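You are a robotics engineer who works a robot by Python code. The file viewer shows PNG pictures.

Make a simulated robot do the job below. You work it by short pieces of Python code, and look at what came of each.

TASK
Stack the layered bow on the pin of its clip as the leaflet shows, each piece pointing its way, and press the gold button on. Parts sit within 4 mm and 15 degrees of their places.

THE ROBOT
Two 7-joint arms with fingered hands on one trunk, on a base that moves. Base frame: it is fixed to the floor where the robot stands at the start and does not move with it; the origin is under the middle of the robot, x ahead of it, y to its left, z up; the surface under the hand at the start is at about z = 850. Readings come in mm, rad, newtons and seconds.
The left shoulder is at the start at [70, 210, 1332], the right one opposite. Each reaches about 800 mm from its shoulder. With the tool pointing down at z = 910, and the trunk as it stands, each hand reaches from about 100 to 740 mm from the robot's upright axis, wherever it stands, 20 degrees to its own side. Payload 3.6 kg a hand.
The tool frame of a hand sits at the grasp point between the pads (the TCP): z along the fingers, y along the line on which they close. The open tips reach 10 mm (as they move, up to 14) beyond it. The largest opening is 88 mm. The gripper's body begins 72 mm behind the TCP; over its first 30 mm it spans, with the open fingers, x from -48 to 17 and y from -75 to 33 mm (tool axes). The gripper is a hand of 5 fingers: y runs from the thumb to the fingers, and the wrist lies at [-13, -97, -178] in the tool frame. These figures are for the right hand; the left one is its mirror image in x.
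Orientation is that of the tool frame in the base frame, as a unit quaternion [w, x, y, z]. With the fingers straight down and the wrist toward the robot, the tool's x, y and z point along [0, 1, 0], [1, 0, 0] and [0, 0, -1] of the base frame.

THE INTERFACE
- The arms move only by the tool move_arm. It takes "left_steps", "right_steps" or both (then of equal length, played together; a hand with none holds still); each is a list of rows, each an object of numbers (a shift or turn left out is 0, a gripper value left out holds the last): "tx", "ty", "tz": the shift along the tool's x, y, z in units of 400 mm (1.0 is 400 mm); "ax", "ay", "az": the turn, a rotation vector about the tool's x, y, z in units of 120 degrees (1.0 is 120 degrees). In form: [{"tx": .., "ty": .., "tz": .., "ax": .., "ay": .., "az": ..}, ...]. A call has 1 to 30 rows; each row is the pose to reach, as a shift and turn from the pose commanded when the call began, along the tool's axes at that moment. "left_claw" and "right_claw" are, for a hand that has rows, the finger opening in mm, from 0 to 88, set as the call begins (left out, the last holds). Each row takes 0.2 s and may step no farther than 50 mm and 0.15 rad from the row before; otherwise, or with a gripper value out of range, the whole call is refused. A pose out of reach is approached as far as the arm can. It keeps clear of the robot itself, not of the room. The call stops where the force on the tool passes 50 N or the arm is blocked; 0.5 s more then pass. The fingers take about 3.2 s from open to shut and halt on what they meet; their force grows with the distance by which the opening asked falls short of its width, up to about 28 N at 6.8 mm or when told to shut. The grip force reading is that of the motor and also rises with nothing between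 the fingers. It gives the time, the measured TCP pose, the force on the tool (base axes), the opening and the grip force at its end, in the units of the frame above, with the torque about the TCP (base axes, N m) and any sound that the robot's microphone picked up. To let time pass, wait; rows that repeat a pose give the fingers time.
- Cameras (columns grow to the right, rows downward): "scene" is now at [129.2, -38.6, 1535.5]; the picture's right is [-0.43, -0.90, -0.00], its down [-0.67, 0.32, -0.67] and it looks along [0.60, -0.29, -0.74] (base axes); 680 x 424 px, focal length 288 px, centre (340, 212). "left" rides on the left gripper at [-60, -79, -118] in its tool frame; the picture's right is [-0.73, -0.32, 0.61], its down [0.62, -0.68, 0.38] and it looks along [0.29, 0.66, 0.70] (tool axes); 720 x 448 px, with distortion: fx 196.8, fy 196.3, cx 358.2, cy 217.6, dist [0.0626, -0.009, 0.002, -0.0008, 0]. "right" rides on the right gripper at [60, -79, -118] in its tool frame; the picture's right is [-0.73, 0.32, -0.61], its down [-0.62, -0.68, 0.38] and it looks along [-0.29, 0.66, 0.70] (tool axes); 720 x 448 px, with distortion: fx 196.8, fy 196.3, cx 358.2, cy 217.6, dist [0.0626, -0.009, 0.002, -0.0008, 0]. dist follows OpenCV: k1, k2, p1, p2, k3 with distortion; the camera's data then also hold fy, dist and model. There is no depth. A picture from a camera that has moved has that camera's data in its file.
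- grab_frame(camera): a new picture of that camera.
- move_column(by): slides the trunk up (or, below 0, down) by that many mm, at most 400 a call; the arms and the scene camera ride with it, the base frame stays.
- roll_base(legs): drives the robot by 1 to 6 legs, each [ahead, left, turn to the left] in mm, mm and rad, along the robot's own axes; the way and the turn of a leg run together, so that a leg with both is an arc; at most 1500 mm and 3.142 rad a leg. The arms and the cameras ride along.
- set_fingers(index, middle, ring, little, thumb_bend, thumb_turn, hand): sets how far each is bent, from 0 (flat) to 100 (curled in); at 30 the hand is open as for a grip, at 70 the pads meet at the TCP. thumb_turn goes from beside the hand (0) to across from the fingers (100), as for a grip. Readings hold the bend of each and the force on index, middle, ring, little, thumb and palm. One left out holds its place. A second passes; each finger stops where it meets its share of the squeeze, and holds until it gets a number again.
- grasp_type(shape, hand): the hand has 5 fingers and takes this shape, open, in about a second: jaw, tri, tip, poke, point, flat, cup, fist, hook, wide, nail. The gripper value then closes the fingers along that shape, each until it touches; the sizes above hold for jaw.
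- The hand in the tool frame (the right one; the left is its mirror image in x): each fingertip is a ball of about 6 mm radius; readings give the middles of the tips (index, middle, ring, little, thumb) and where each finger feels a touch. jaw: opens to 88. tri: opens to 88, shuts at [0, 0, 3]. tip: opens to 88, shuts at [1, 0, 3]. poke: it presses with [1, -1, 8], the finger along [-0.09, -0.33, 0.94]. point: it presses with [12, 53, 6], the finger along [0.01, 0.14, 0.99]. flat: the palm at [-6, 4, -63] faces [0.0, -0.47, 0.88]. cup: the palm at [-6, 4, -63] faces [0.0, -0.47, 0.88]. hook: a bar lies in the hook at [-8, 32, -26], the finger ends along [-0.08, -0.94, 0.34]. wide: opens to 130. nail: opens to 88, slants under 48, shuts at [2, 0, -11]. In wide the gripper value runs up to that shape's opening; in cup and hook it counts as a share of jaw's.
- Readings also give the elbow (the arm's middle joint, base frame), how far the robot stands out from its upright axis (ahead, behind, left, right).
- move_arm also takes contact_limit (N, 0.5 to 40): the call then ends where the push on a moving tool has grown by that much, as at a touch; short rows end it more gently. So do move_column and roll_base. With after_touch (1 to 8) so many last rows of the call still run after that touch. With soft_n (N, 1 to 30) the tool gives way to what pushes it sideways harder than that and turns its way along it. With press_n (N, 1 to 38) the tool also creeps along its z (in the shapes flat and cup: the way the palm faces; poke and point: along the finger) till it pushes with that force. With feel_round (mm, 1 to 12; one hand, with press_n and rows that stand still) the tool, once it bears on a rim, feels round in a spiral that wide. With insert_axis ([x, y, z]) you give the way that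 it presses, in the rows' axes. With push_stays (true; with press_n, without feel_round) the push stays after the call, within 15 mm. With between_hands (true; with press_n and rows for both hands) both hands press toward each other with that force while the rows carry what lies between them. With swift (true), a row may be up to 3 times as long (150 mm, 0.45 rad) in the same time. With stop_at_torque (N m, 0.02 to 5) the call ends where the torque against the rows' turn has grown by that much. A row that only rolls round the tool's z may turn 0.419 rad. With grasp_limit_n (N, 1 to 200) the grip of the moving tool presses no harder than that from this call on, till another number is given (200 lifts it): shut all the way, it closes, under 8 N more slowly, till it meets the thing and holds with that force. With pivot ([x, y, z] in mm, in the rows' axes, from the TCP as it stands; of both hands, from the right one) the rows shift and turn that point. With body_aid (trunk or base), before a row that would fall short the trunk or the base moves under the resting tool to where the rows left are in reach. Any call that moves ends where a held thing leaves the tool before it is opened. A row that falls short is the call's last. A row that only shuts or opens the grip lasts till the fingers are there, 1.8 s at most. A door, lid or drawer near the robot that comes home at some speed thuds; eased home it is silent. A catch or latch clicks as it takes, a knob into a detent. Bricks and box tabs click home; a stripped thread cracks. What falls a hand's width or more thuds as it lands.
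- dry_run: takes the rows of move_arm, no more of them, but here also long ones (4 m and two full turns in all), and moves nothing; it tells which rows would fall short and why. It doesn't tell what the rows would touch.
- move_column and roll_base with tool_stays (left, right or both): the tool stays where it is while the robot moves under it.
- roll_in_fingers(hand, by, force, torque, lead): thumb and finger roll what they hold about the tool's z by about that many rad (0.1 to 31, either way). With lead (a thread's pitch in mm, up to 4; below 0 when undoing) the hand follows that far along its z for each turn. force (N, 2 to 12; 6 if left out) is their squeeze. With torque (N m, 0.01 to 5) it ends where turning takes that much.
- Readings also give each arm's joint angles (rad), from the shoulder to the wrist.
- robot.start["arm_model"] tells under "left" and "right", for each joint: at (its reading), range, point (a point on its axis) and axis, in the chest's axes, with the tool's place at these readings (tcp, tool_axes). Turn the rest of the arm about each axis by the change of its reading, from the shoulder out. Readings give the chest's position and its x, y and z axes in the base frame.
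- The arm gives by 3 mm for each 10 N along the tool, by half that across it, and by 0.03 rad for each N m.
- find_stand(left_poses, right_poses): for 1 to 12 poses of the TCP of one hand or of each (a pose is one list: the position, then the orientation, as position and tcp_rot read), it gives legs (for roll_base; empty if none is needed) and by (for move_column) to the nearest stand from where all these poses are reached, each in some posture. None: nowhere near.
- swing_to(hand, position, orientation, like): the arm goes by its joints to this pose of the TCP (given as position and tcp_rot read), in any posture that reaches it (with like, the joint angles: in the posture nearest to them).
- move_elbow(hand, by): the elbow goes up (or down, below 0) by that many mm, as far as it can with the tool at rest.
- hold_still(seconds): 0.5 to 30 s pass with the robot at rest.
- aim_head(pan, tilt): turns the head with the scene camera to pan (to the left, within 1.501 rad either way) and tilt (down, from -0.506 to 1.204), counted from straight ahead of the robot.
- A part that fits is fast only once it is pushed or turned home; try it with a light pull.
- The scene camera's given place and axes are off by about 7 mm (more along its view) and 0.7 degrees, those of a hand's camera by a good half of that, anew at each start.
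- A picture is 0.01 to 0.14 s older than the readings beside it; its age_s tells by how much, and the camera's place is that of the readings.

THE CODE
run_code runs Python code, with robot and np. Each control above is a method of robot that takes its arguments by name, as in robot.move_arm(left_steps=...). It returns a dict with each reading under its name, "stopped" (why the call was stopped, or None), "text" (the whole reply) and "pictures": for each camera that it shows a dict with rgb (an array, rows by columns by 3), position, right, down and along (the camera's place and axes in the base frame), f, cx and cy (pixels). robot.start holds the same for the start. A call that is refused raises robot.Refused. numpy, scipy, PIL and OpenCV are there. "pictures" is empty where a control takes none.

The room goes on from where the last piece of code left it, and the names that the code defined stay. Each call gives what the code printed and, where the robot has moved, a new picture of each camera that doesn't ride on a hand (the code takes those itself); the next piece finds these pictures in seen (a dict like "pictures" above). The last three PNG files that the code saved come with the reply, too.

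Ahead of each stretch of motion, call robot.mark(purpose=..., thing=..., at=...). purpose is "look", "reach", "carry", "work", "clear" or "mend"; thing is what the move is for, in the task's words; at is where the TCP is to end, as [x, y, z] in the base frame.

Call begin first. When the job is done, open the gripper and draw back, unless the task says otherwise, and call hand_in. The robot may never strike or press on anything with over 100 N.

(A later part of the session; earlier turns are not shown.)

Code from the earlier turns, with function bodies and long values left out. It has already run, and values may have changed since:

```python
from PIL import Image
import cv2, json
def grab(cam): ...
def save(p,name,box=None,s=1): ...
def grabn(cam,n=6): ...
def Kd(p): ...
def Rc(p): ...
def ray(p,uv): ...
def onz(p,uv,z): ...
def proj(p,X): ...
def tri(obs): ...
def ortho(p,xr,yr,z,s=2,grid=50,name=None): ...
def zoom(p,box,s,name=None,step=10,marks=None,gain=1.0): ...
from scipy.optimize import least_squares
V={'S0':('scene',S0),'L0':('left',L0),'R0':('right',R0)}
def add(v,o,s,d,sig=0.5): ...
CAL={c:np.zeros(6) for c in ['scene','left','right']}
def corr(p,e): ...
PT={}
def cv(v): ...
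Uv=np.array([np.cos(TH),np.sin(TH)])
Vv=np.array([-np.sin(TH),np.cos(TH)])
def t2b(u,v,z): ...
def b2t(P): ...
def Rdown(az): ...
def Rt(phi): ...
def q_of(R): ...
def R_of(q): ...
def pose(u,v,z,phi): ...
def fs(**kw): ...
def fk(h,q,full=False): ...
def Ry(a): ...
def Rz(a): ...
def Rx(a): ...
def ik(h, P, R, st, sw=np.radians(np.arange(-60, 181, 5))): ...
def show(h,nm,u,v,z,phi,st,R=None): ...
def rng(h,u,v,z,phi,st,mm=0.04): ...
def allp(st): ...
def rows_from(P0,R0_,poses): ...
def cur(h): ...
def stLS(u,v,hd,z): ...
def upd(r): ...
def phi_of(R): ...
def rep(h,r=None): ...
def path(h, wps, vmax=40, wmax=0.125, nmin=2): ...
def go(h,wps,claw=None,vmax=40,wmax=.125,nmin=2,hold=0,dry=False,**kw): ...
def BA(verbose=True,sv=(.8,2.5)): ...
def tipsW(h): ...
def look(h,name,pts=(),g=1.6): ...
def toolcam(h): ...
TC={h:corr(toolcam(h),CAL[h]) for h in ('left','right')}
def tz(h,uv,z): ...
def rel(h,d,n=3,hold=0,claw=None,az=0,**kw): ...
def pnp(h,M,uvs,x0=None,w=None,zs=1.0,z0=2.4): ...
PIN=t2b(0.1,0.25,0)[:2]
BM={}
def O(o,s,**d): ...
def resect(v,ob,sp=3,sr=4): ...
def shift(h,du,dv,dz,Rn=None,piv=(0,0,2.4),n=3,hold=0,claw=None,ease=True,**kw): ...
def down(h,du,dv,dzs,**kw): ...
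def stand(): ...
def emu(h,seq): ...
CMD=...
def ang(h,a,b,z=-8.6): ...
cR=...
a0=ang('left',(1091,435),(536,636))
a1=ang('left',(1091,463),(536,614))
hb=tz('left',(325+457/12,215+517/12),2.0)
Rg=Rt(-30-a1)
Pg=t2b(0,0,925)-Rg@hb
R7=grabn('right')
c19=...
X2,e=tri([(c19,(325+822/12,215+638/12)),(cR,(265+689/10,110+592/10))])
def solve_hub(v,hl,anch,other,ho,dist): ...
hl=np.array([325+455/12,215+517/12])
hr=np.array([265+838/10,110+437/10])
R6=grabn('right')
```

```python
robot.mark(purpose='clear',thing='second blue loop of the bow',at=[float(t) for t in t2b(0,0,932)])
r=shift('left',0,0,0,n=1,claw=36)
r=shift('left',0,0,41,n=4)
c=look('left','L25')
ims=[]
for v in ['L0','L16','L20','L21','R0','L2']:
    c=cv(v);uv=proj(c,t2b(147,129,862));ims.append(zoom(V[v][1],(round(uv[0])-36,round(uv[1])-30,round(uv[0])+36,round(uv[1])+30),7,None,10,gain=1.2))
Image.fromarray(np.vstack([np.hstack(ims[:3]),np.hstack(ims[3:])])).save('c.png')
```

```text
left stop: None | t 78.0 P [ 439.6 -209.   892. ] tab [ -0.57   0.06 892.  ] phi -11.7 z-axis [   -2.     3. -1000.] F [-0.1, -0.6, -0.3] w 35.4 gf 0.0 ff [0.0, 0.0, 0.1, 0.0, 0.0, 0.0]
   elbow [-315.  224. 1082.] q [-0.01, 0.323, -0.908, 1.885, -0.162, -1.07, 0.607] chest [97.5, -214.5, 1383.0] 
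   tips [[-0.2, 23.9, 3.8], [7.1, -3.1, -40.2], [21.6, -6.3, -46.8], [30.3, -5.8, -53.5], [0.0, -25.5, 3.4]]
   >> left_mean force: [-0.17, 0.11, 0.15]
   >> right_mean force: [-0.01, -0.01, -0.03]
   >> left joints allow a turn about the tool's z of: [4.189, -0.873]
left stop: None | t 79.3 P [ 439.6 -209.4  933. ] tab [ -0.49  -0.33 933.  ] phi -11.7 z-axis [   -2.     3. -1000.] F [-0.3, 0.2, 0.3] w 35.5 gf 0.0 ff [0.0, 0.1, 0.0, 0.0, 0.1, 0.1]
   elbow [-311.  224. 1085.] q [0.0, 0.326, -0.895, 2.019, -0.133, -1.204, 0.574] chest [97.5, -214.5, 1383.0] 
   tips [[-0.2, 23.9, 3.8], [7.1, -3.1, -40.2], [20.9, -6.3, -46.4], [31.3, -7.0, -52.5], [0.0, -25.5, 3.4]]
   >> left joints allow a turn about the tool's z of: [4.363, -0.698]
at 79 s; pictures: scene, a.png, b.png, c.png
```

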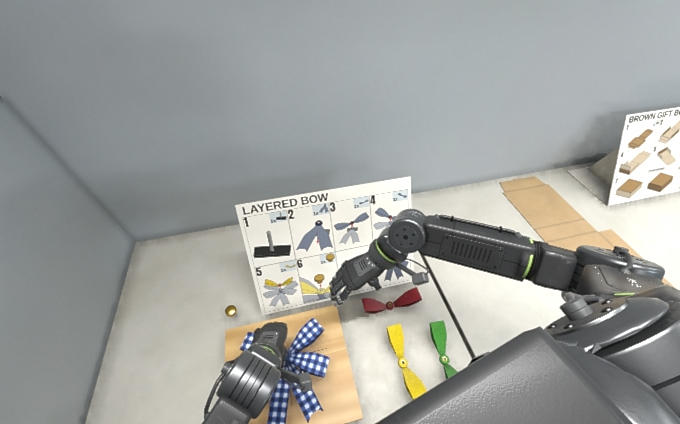

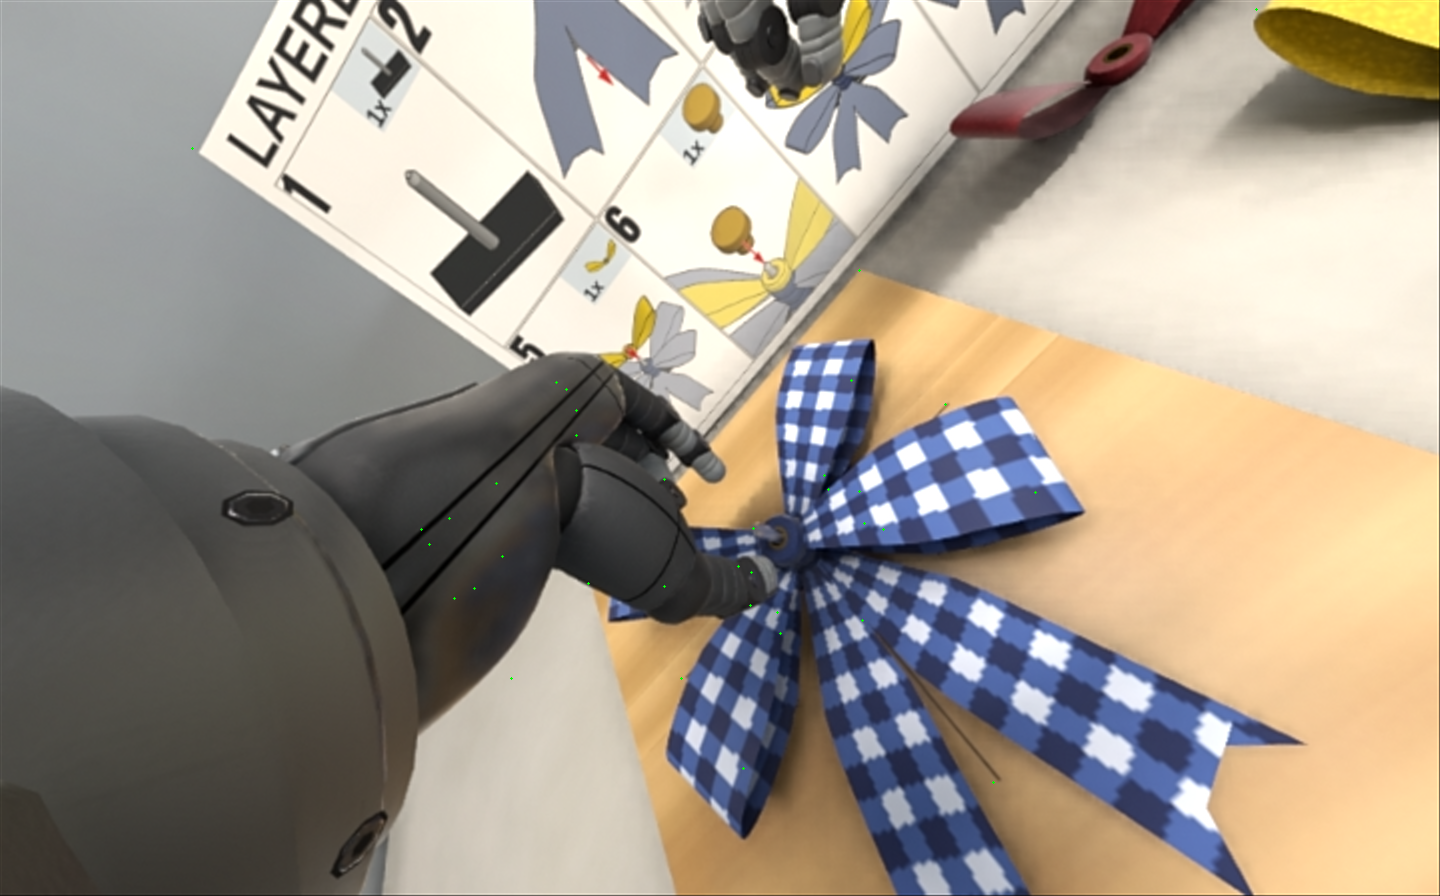

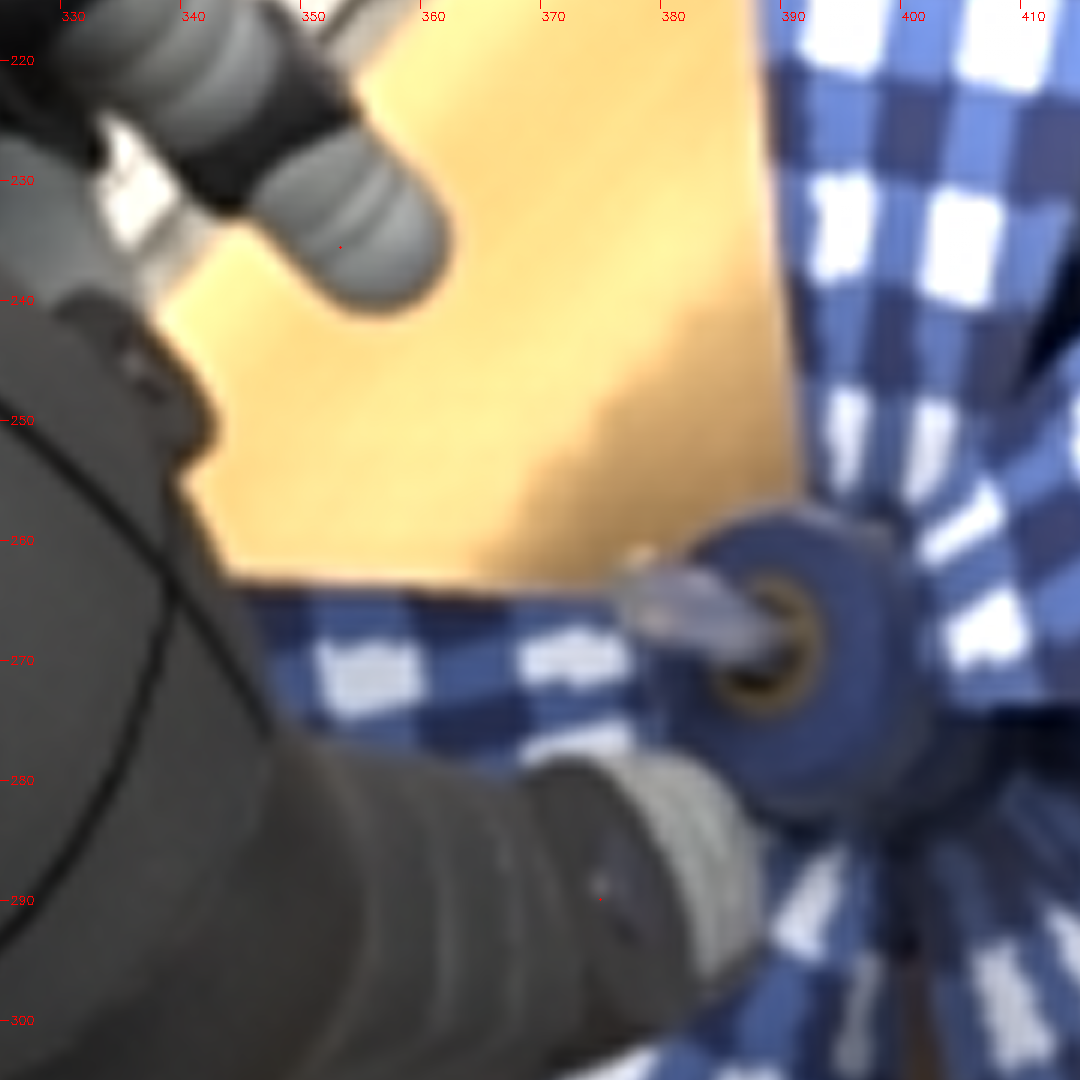

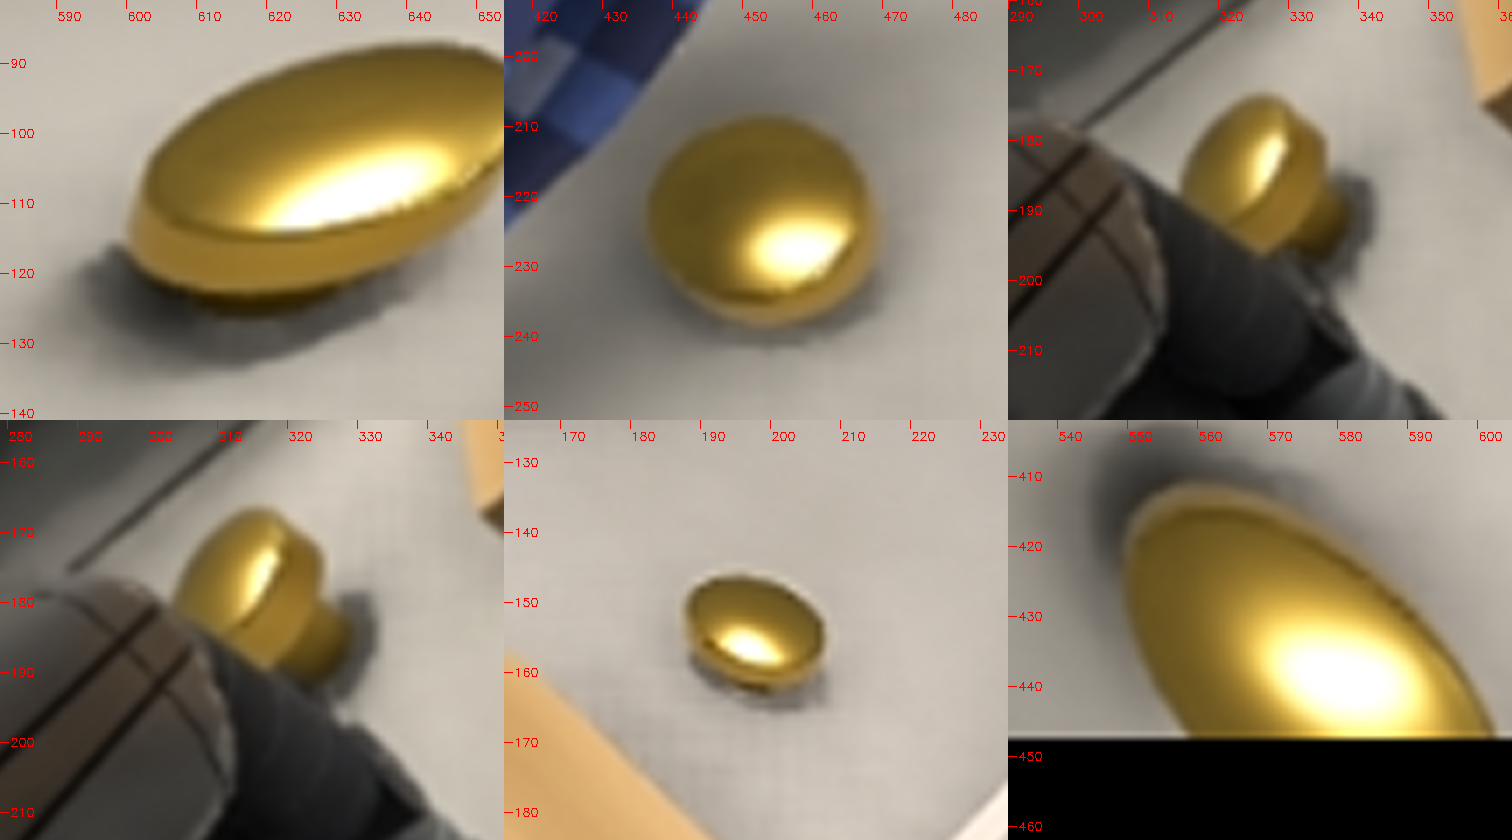

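```python
CB={'L0':cv('L0'),'R0':cv('R0'),'L2':cv('L2')}
CB['L16']=resect('L16',O((0,0),2,bFL=(880,542),o150=(1073,720),lBL=(1155,504)))
CB['L20']=resect('L20',{**O((0,0),2,bFL=(716,349),o150=(774,227),i150=(796,152),cFL=(807,138),i180=(831,128),o180=(863,174)),**O((325,215),12,hB=(628,580))})
CB['L21']=resect('L21',{**O((0,0),2,bFL=(696,335),o150=(757,206),i150=(780,129),cFL=(792,114),i180=(816,103),o180=(849,145)),**O((325,215),12,hB=(478,528))})
org={}
for i,v in enumerate(['L0','L16','L20','L21','R0','L2']):
    uv=proj(cv(v),t2b(147,129,862));org[v]=np.array([round(uv[0])-36-72*(i%3),round(uv[1])-30-60*(i//3)])
pts={'top':[('L0',[(143,190),(190,226),(290,236),(390,213),(470,172)]),('L16',[(660,255),(700,288),(770,301),(830,273),(857,220),(647,205)]),('L20',[(1225,216),(1268,191),(1289,150),(1288,113)]),('L21',[(226,631),(264,600),(284,560),(281,522)]),('L2',[(1135,540),(1210,507),(1330,545),(1430,628)])],
 'bot':[('L0',[(129,240),(160,280),(240,296),(340,281),(430,241)]),('L16',[(715,316),(765,327),(820,311),(865,272),(879,230)]),('L20',[(1270,251),(1305,219),(1325,175),(1324,143)]),('L21',[(265,666),(300,636),(322,592),(321,555)]),('L2',[(1150,500),(1210,482),(1300,505)])],
 'stem':[('L20',[(1350,215),(1338,244),(1315,259)]),('L21',[(353,635),(340,668),(312,684)]),('L0',[(200,309),(250,316),(310,305)])]}
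th=np.linspace(0,2*np.pi,720)
def circ(u,v,r,z): return np.c_[PIN+np.outer(u+r*np.cos(th),Uv)+np.outer(v+r*np.sin(th),Vv),np.full(len(th),z)]
def fb(x):
    u,v,r,z1,z2,rs=x;e=[]
    for k,C in (('top',circ(u,v,r,z2)),('bot',circ(u,v,r,z1)),('stem',circ(u,v,rs,850))):
        for vn,ps in pts[k]:
            q=proj(CB[vn],C)
            for p in ps:
                p=org[vn]+np.array(p)/7;i=np.argmin(np.linalg.norm(q[:-1]-p,axis=1));t=q[i+1]-q[i];t/=np.linalg.norm(t);d=p-q[i];e.append(t[0]*d[1]-t[1]*d[0])
    return np.array(e)
s=least_squares(fb,[147,129,14,861,868,8],loss='soft_l1');print(s.x,s.fun.round(1));BT=s.x
```

```text
L16 shift [-0.43 -0.76 -0.59  5.22  4.34  5.85] res {'bFL': (0.1, -0.1), 'o150': (-0.4, 0.0), 'lBL': (0.3, 0.0)}
L20 shift [-0.96  0.13  1.33 -3.54  0.63  2.17] res {'bFL': (-0.5, 0.2), 'o150': (-0.0, 0.5), 'i150': (0.3, 0.1), 'cFL': (-0.3, 0.3), 'i180': (-0.1, -0.1), 'o180': (0.6, -0.4), 'hB': (-0.0, -0.3)}
L21 shift [-0.94  0.82  1.15  0.26 -1.55  3.54] res {'bFL': (-0.8, -0.3), 'o150': (-0.1, 0.6), 'i150': (0.6, -0.1), 'cFL': (-0.3, 0.2), 'i180': (0.0, -0.6), 'o180': (0.2, 0.2), 'hB': (0.2, -0.1)}
[145.22 126.04  13.56 861.8  871.36   7.7 ] [-0.6 -1.2 -0.5 -0.4 -0.4 -0.  -0.2  0.5  0.3 -0.8  0.4 -1.1  0.8  1.   0.5 -0.6  0.9  1.3  0.7  1.4 -0.1 -0.2 -0.3 -1.  -0.6 -0.1  0.  -0.2  0.9  0.7 -0.
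 -0.4 -0.5  0.1  0.3  0.2 -0.  -0.6  0.1  0.3  0.2  0.7  0.3  0.5  0.6  0.9  0.3  0.8  1.1  0.2 -1.  -0.6 -0.3]
at 79 s; pictures: none, as the robot has not moved
```

```python
robot.mark(purpose='clear',thing='second blue loop of the bow',at=[float(t) for t in t2b(BT[0],BT[1],905)])
r=go('left',[(t2b(70,85,935),Rt(-50)),(t2b(BT[0],BT[1],905),Rt(-85))],claw=42)
c=look('left','L26')
S7=grabn('scene');V['S7']=('scene',S7)
def orthoT(p,ur,vr,z,s=3,grid=20,name=None,gain=1.):
    us=np.arange(ur[1],ur[0],-1/s);vs=np.arange(vr[1],vr[0],-1/s);VV,UU=np.meshgrid(vs,us)
    X=np.concatenate([PIN+UU[...,None]*Uv+VV[...,None]*Vv,np.full(UU.shape+(1,),z)],-1);uv=proj(p,X).astype(np.float32)
    im=np.ascontiguousarray(np.clip(cv2.remap(np.asarray(p['rgb'],np.float32)*gain,uv[...,0],uv[...,1],cv2.INTER_CUBIC),0,255).astype(np.uint8));ov=im.copy()
    for x in range(int(np.ceil(ur[0]/grid)*grid),int(ur[1])+1,grid):
        k=int(round((ur[1]-x)*s));cv2.line(ov,(0,k),(im.shape[1],k),(255,0,0),1)
        for q in (im,ov): cv2.putText(q,str(x),(2,k-2),0,.4,(255,0,0),1)
    for y in range(int(np.ceil(vr[0]/grid)*grid),int(vr[1])+1,grid):
        k=int(round((vr[1]-y)*s));cv2.line(ov,(k,0),(k,im.shape[0]),(255,0,0),1)
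        for q in (im,ov): cv2.putText(q,str(y),(k+2,12),0,.4,(255,0,0),1)
    im=cv2.addWeighted(im,.7,ov,.3,0)
    if name: Image.fromarray(im).save(name)
    return im
orthoT(cv('S7'),(-180,120),(-400,150),890,2.6,20,'b.png');
R8=grabn('right');zoom(R8,(265,110,395,230),10,'c.png',10,gain=1.3,marks=[proj(cR,t2b(0,0,889.5))]);
```

```text
left stop: None | t 82.4 P [ 609.  -112.6  906.5] tab [145.31 129.32 906.5 ] phi -84.9 z-axis [   -4.     0. -1000.] F [-0.1, 0.9, -1.0] w 40.3 gf 0.1 ff [0.1, 0.0, 0.0, 0.0, 0.0, 0.1]
   elbow [-128.  278. 1182.] q [0.763, 0.382, -1.028, 0.986, 1.529, -1.136, -1.443] chest [97.1, -213.0, 1383.1] 
   tips [[0.1, 26.8, 2.8], [7.1, -3.1, -40.2], [20.9, -6.3, -46.4], [31.3, -7.0, -52.5], [0.1, -27.1, 3.2]]
   >> left joints allow a turn about the tool's z of: [0.524, -2.443]
at 82 s; pictures: scene, a.png, b.png, c.png
```

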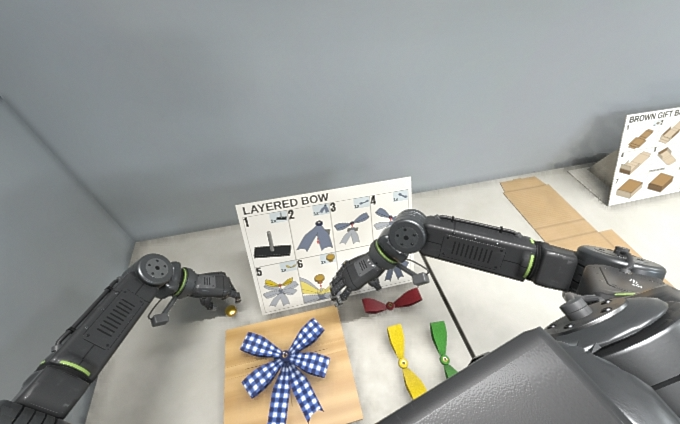

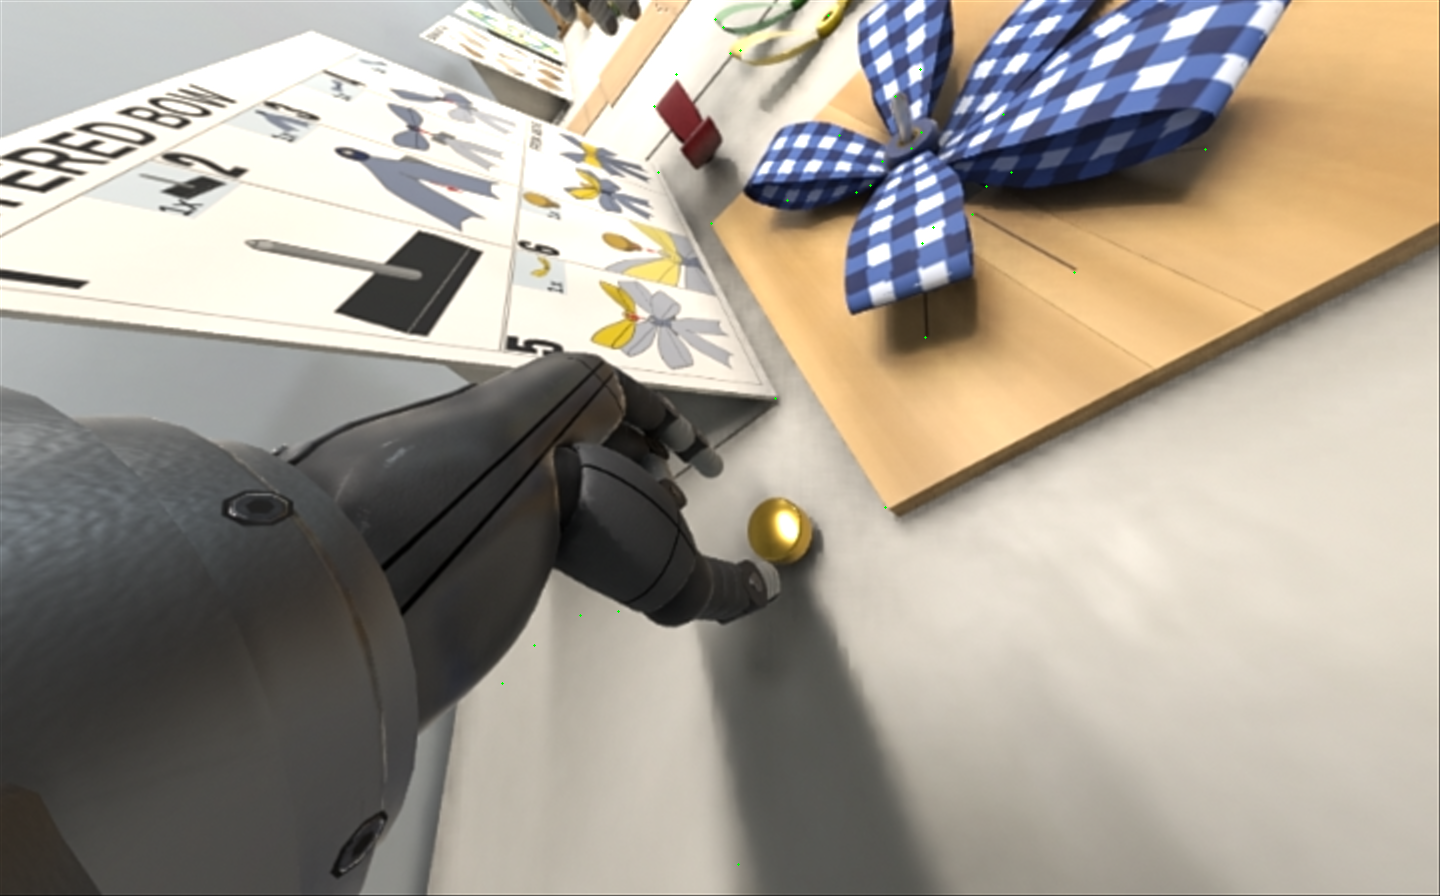

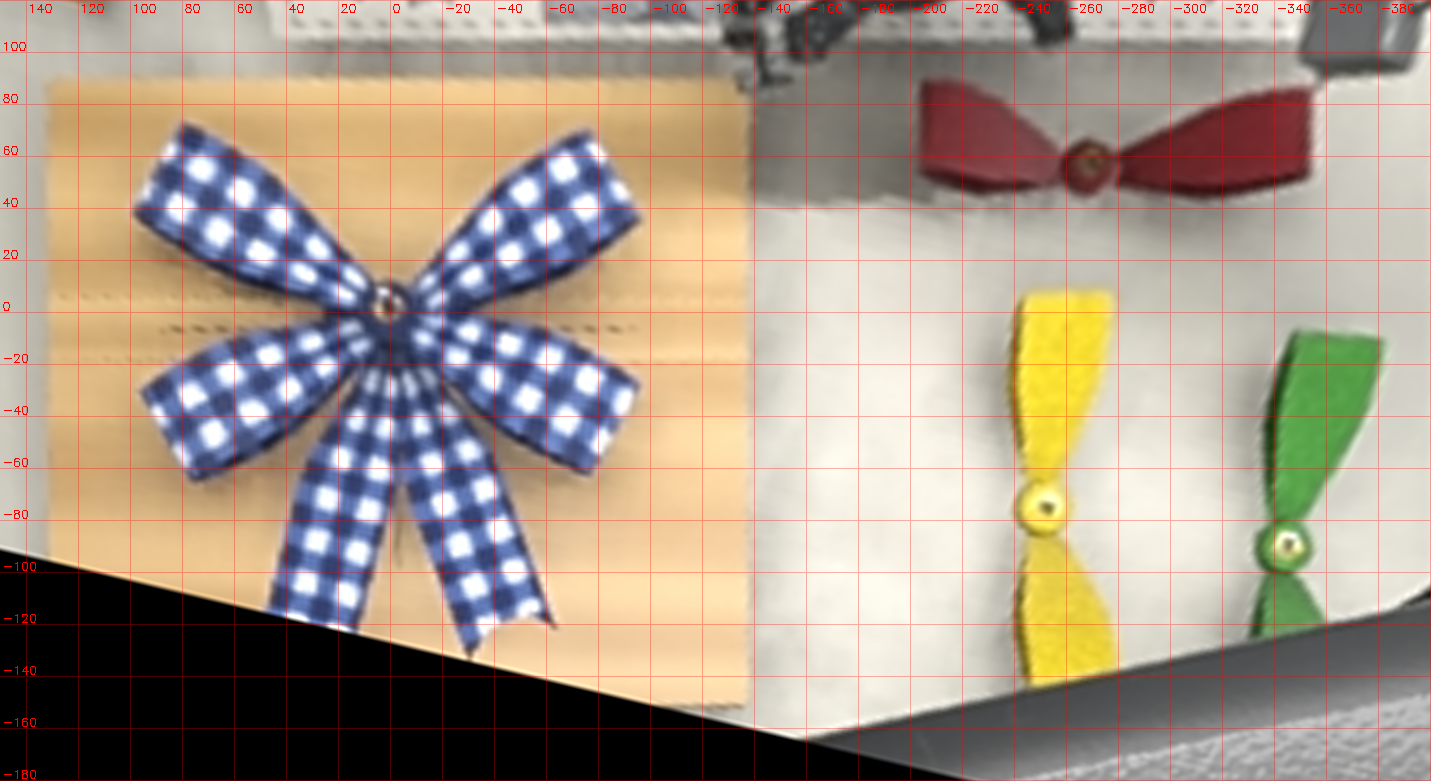

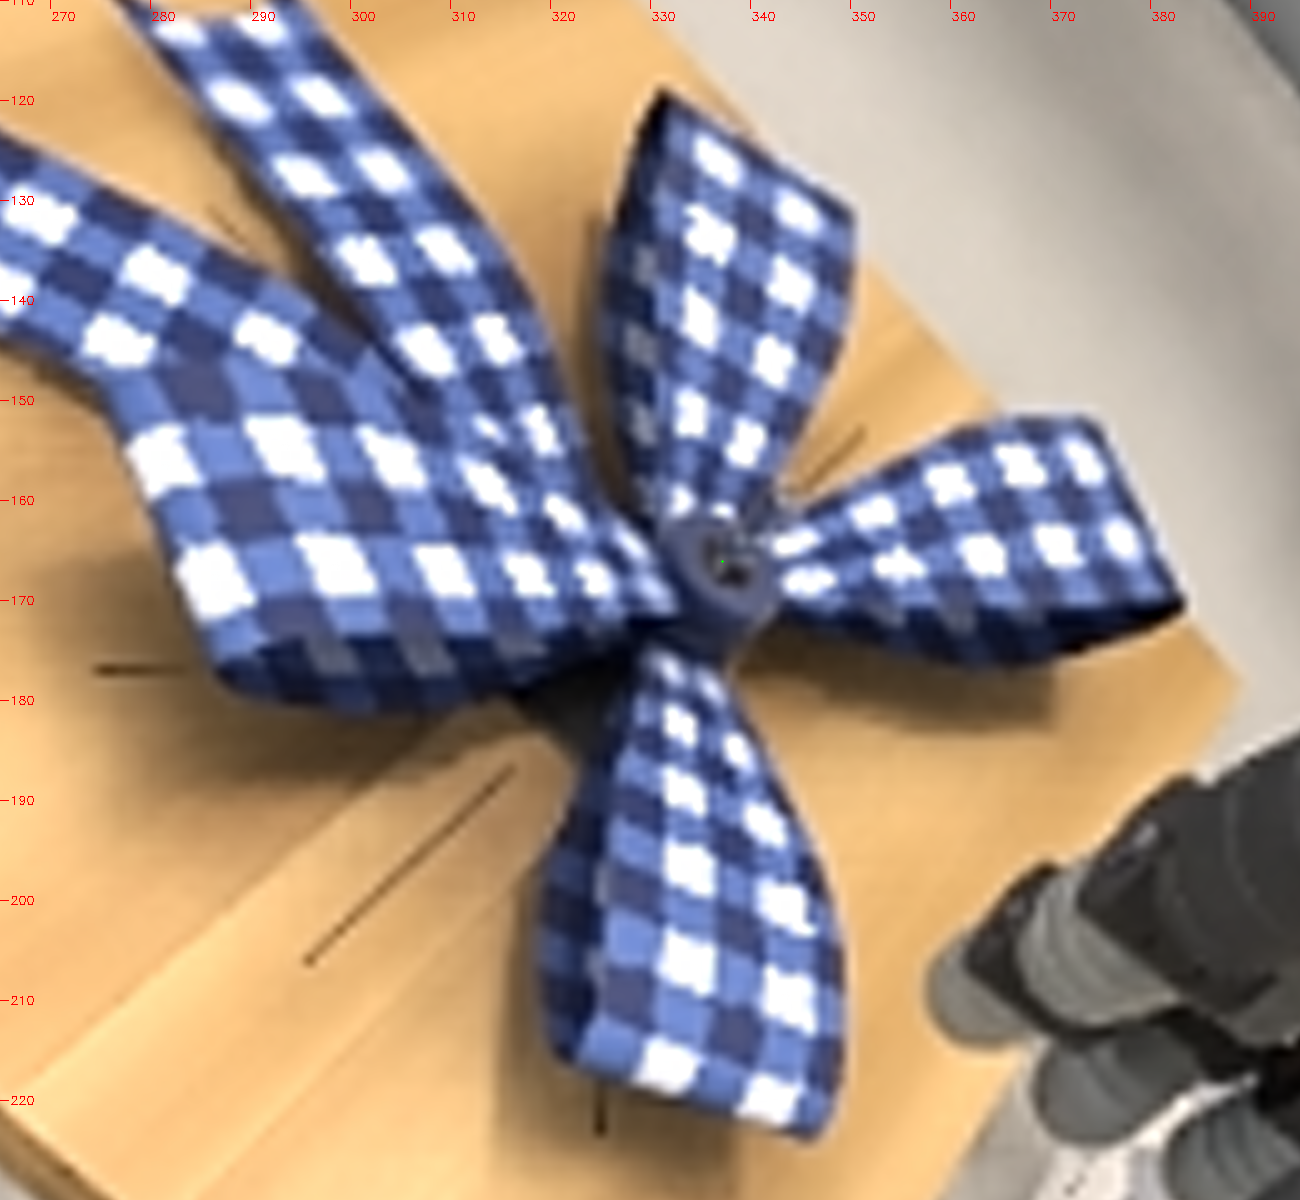

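```python
uY,vY,_=b2t(PT['hY'])
robot.mark(purpose='reach',thing='yellow loop of the bow',at=[float(t) for t in t2b(uY,vY,860.5)])
r=upd(robot.grasp_type(shape='tip',hand='right'));CMD['right']=cur('right')
r=go('right',[(t2b(uY+6,vY+3,925),Rt(99.5)),(t2b(uY,vY+.5,877),Rt(100),1.3)],claw=37,vmax=30)
c=look('right','R9',[PT['hY']],g=1.2)
```

```text
right stop: None | t 85.9 P [ 318.7 -449.2  876.2] tab [ -69.35 -259.91  876.2 ] phi 100.0 z-axis [   -2.     2. -1000.] F [-0.6, 0.7, 0.1] w 37.3 gf 0.1 ff [0.0, 0.0, 0.0, 0.1, 0.0, 0.0]
   elbow [-174. -536. 1242.] q [-0.215, 1.166, -0.764, 1.946, 1.459, -0.585, -1.314] chest [96.6, -213.3, 1383.1] 
   tips [[-0.4, 24.1, 3.2], [-8.3, -2.6, -40.4], [-21.0, -5.8, -46.5], [-30.0, -7.7, -52.6], [-0.7, -26.6, 2.1]]
   >> right joints allow a turn about the tool's z of: [1.745, -2.967]
at 86 s; pictures: scene, a.png, b.png
```

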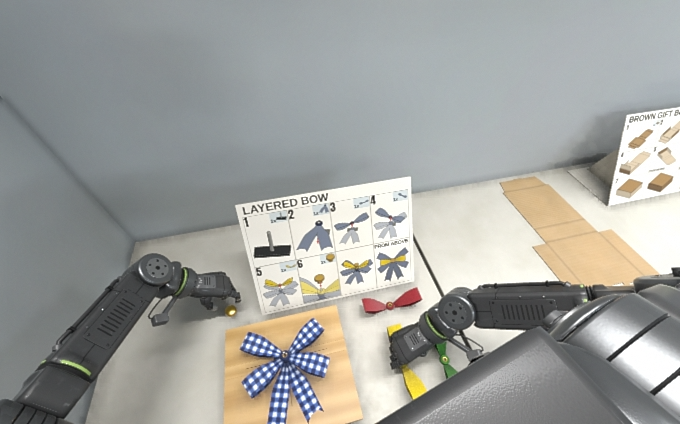

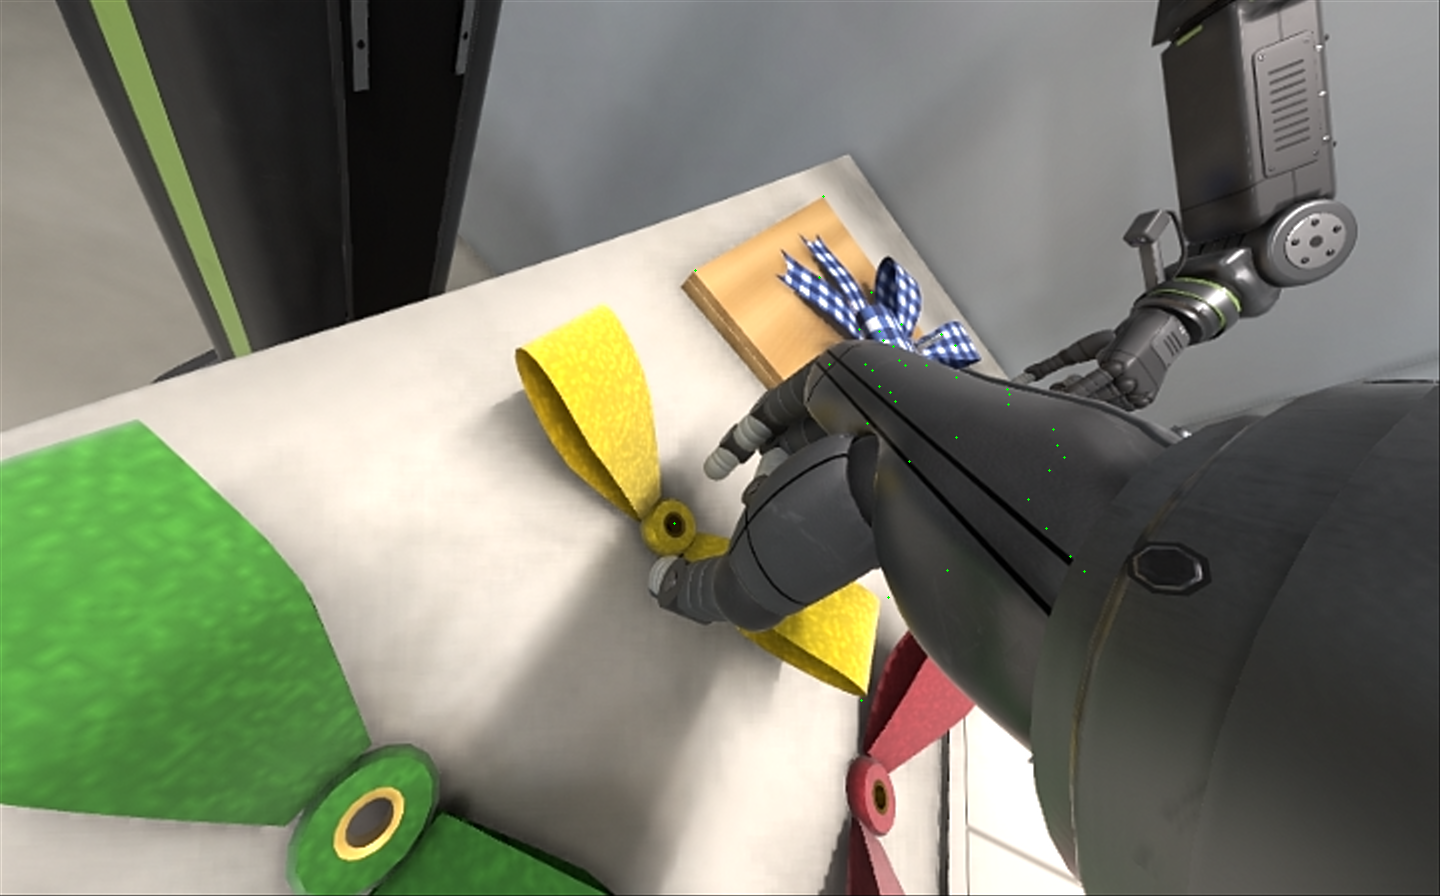

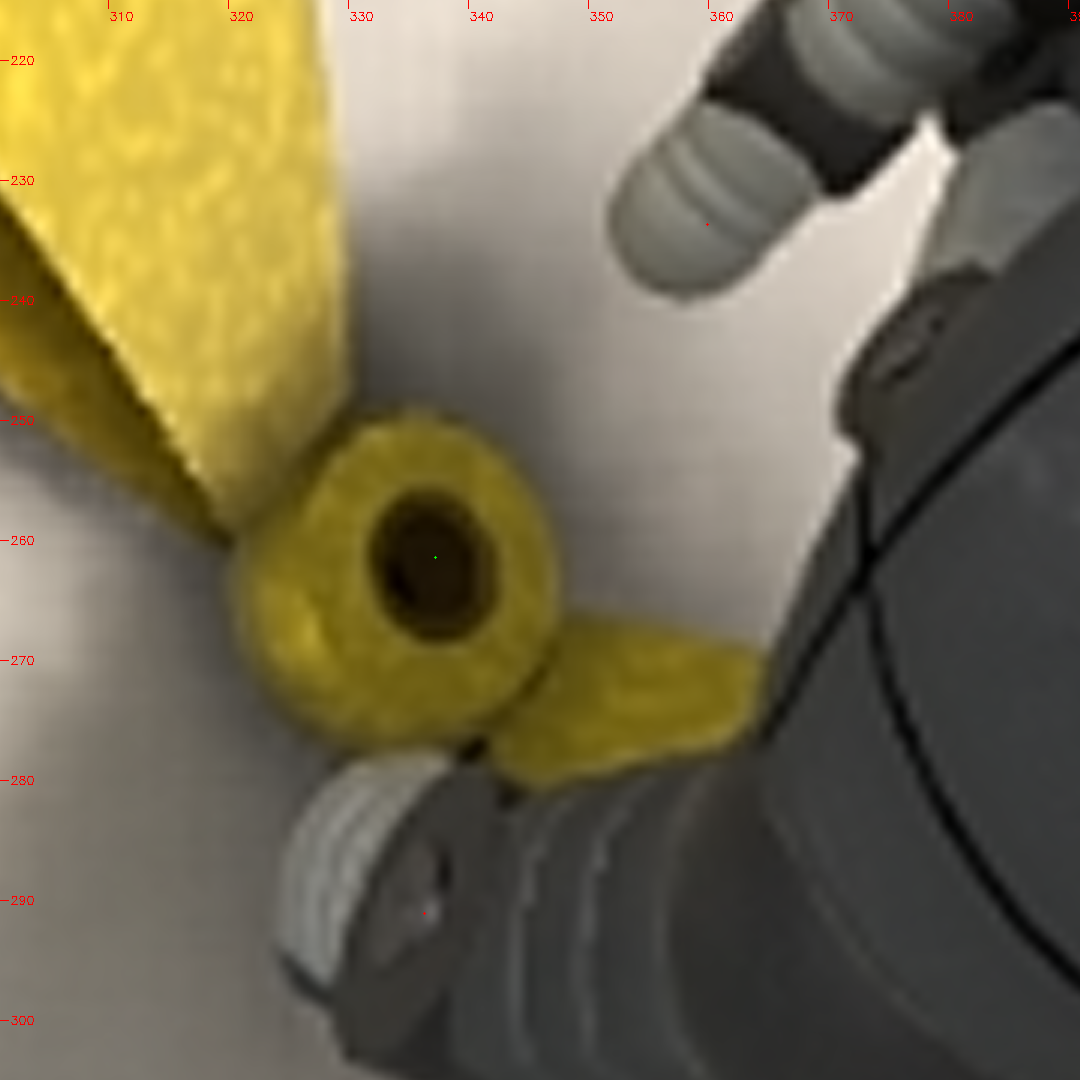

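```python
e=np.array([359.2,232.8])-proj(TC['right'],[.2,24.2,3.1]);print(e)
TC['right']['cx']+=e[0];TC['right']['cy']+=e[1]
h_=tz('right',(301+434/12,215+565/12),18);print(h_)
assert np.abs(h_[:2]).max()<4
r=rel('right',[h_[0]-.1,h_[1]+.6,12.5],n=3,hold=4,press_n=2)
c=look('right','R10',[PT['hY']],g=1.2)
```

```text
[ 0.04 -0.24]
[ 0.56 -1.11 18.  ]
right stop: None | t 87.5 P [ 317.1 -448.7  858.8] tab [ -71.01 -259.75  858.8 ] phi 100.0 z-axis [   -2.     2. -1000.] F [-0.5, -0.4, -0.5] w 37.3 gf 0.1 ff [0.5, 0.0, 0.0, 0.0, 0.0, 0.0]
   elbow [-177. -529. 1231.] q [-0.209, 1.122, -0.777, 1.887, 1.471, -0.586, -1.365] chest [98.4, -214.2, 1382.8] 
   tips [[-0.4, 24.1, 3.2], [-8.3, -2.6, -40.4], [-21.0, -5.8, -46.5], [-30.0, -7.7, -52.6], [-0.7, -26.6, 2.1]]
   >> left_mean force: [-0.01, 0.16, -0.13]
   >> right_mean force: [-0.01, -0.36, 0.04]
   >> right_touch: [[1.8, 25.9, 9.9], -, -, -, -]
   >> right joints allow a turn about the tool's z of: [1.745, -2.967]
at 88 s; pictures: scene, a.png, b.png
```

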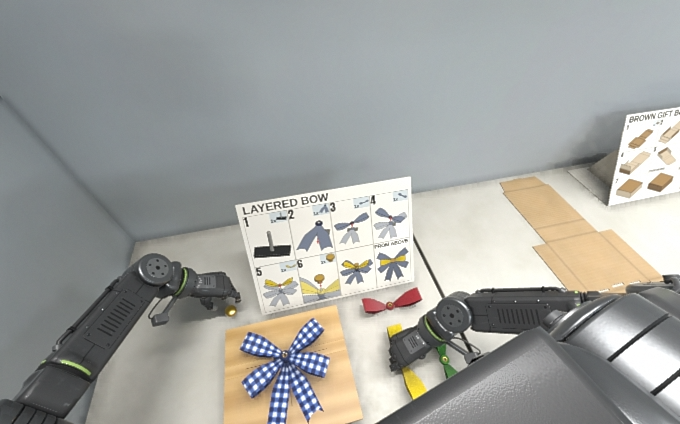

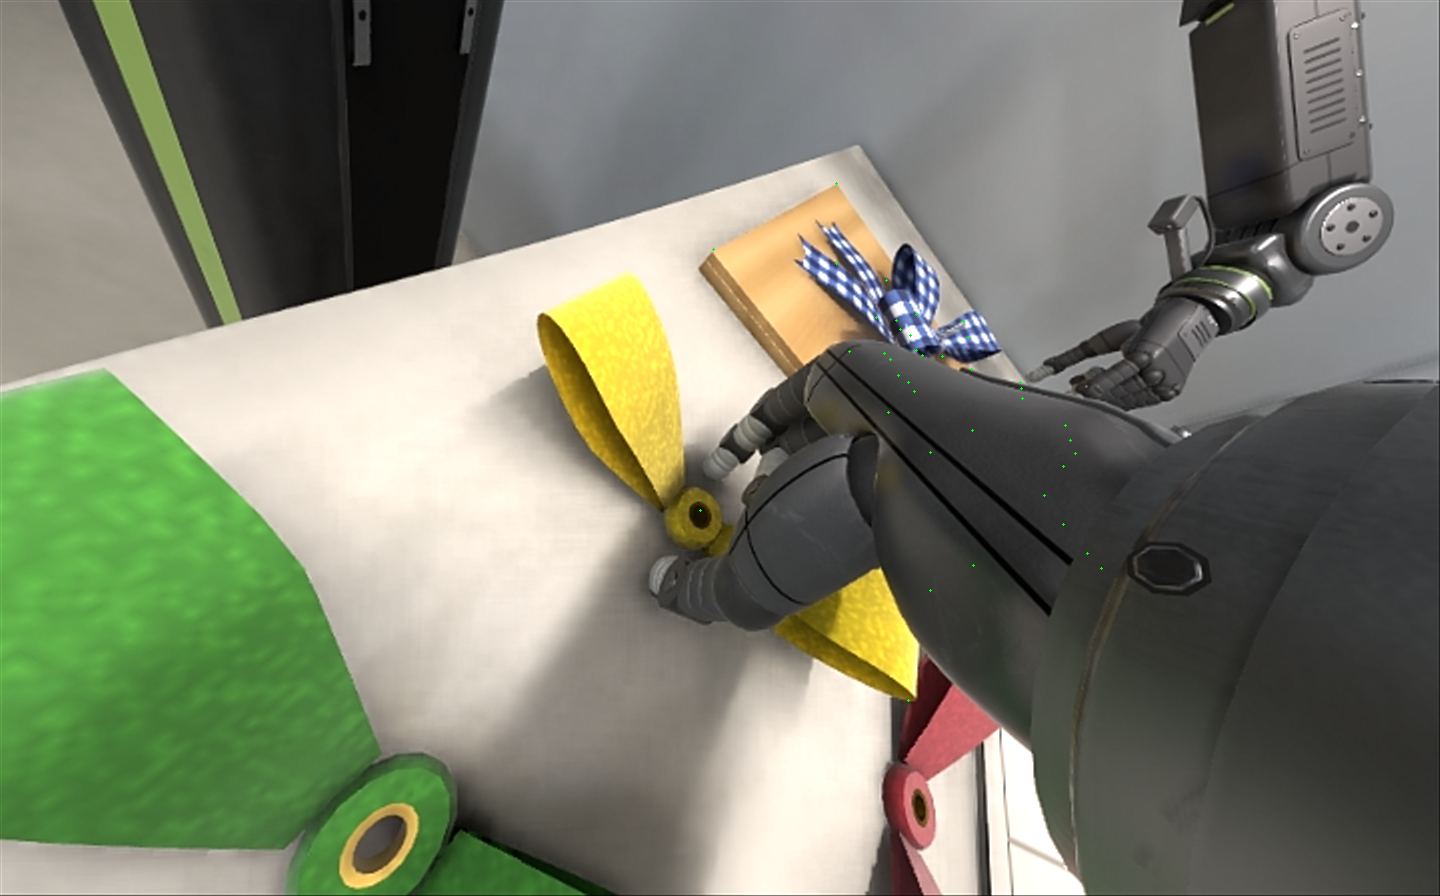

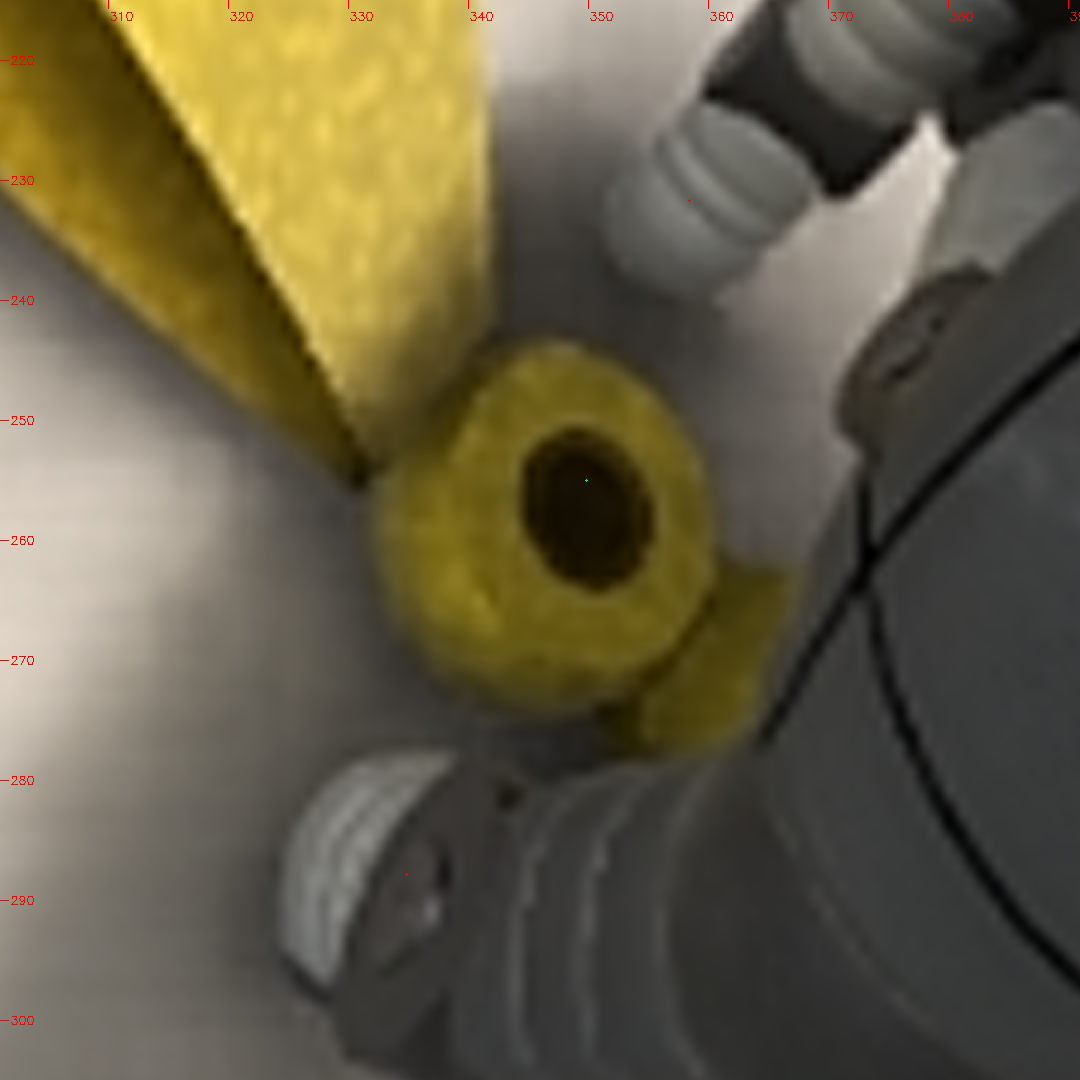

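```python
h_=tz('right',(301+588/12,215+509/12),1.2);print(h_)
r=rel('right',[float(np.clip(h_[0],-.5,.5)),0,.4],n=1,hold=2,claw=0,grasp_limit_n=10)
if r['right_finger forces'][0]>3 and r['right_finger forces'][4]>3 and r['right_gripper_width']>13:
    robot.mark(purpose='carry',thing='yellow loop of the bow',at=[float(t) for t in t2b(0,0,900)])
    P,R=CMD['right'];u,v,z=b2t(P)
    r=go('right',[(t2b(u,v,z+16),R,3),(t2b(u+3,v+18,925),Rt(96))],vmax=30)
c=look('right','R11',g=1.2)
```

```text
[-0.11 -1.17  1.2 ]
right stop: None | t 89.8 P [ 317.3 -448.9  858.9] tab [ -70.78 -259.9   858.9 ] phi 100.0 z-axis [   -2.     2. -1000.] F [1.0, 0.8, 2.6] w 18.9 gf 10.2 ff [11.0, 0.0, 0.0, 0.0, 8.6, 0.0]
   elbow [-177. -529. 1231.] q [-0.209, 1.122, -0.775, 1.887, 1.475, -0.586, -1.367] chest [98.5, -214.0, 1382.8] 
   tips [[0.5, 13.0, 2.6], [-6.8, -3.6, -47.8], [-20.2, -6.2, -51.6], [-30.5, -5.4, -57.3], [0.2, -14.7, 1.8]]
   >> left_mean force: [0.25, 0.3, 0.36]
   >> right_mean force: [0.46, 0.36, 2.03]
   >> right_touch: [[2.4, 11.5, 5.2], -, -, -, [0.2, -10.6, 2.1]]
   >> right joints allow a turn about the tool's z of: [1.745, -3.142]
right stop: None | t 91.6 P [ 324.4 -431.2  926.1] tab [ -67.48 -241.12  926.1 ] phi 95.8 z-axis [   -0.    -4. -1000.] F [0.1, 1.0, -0.6] w 18.1 gf 9.9 ff [8.7, 0.0, 0.0, 0.0, 8.6, 0.0]
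   elbow [-167. -546. 1272.] q [-0.234, 1.264, -0.721, 2.147, 1.292, -0.567, -0.988] chest [98.5, -214.2, 1382.8] 
   tips [[0.5, 13.0, 2.6], [-6.6, -2.1, -49.7], [-20.3, -5.1, -54.7], [-30.7, -3.9, -59.3], [1.1, -16.0, 2.4]]
   >> right_touch: [[0.6, 10.3, 3.1], -, -, -, [1.9, -10.9, 1.9]]
   >> right joints allow a turn about the tool's z of: [1.92, -2.967]
at 92 s; pictures: scene, a.png, b.png
```

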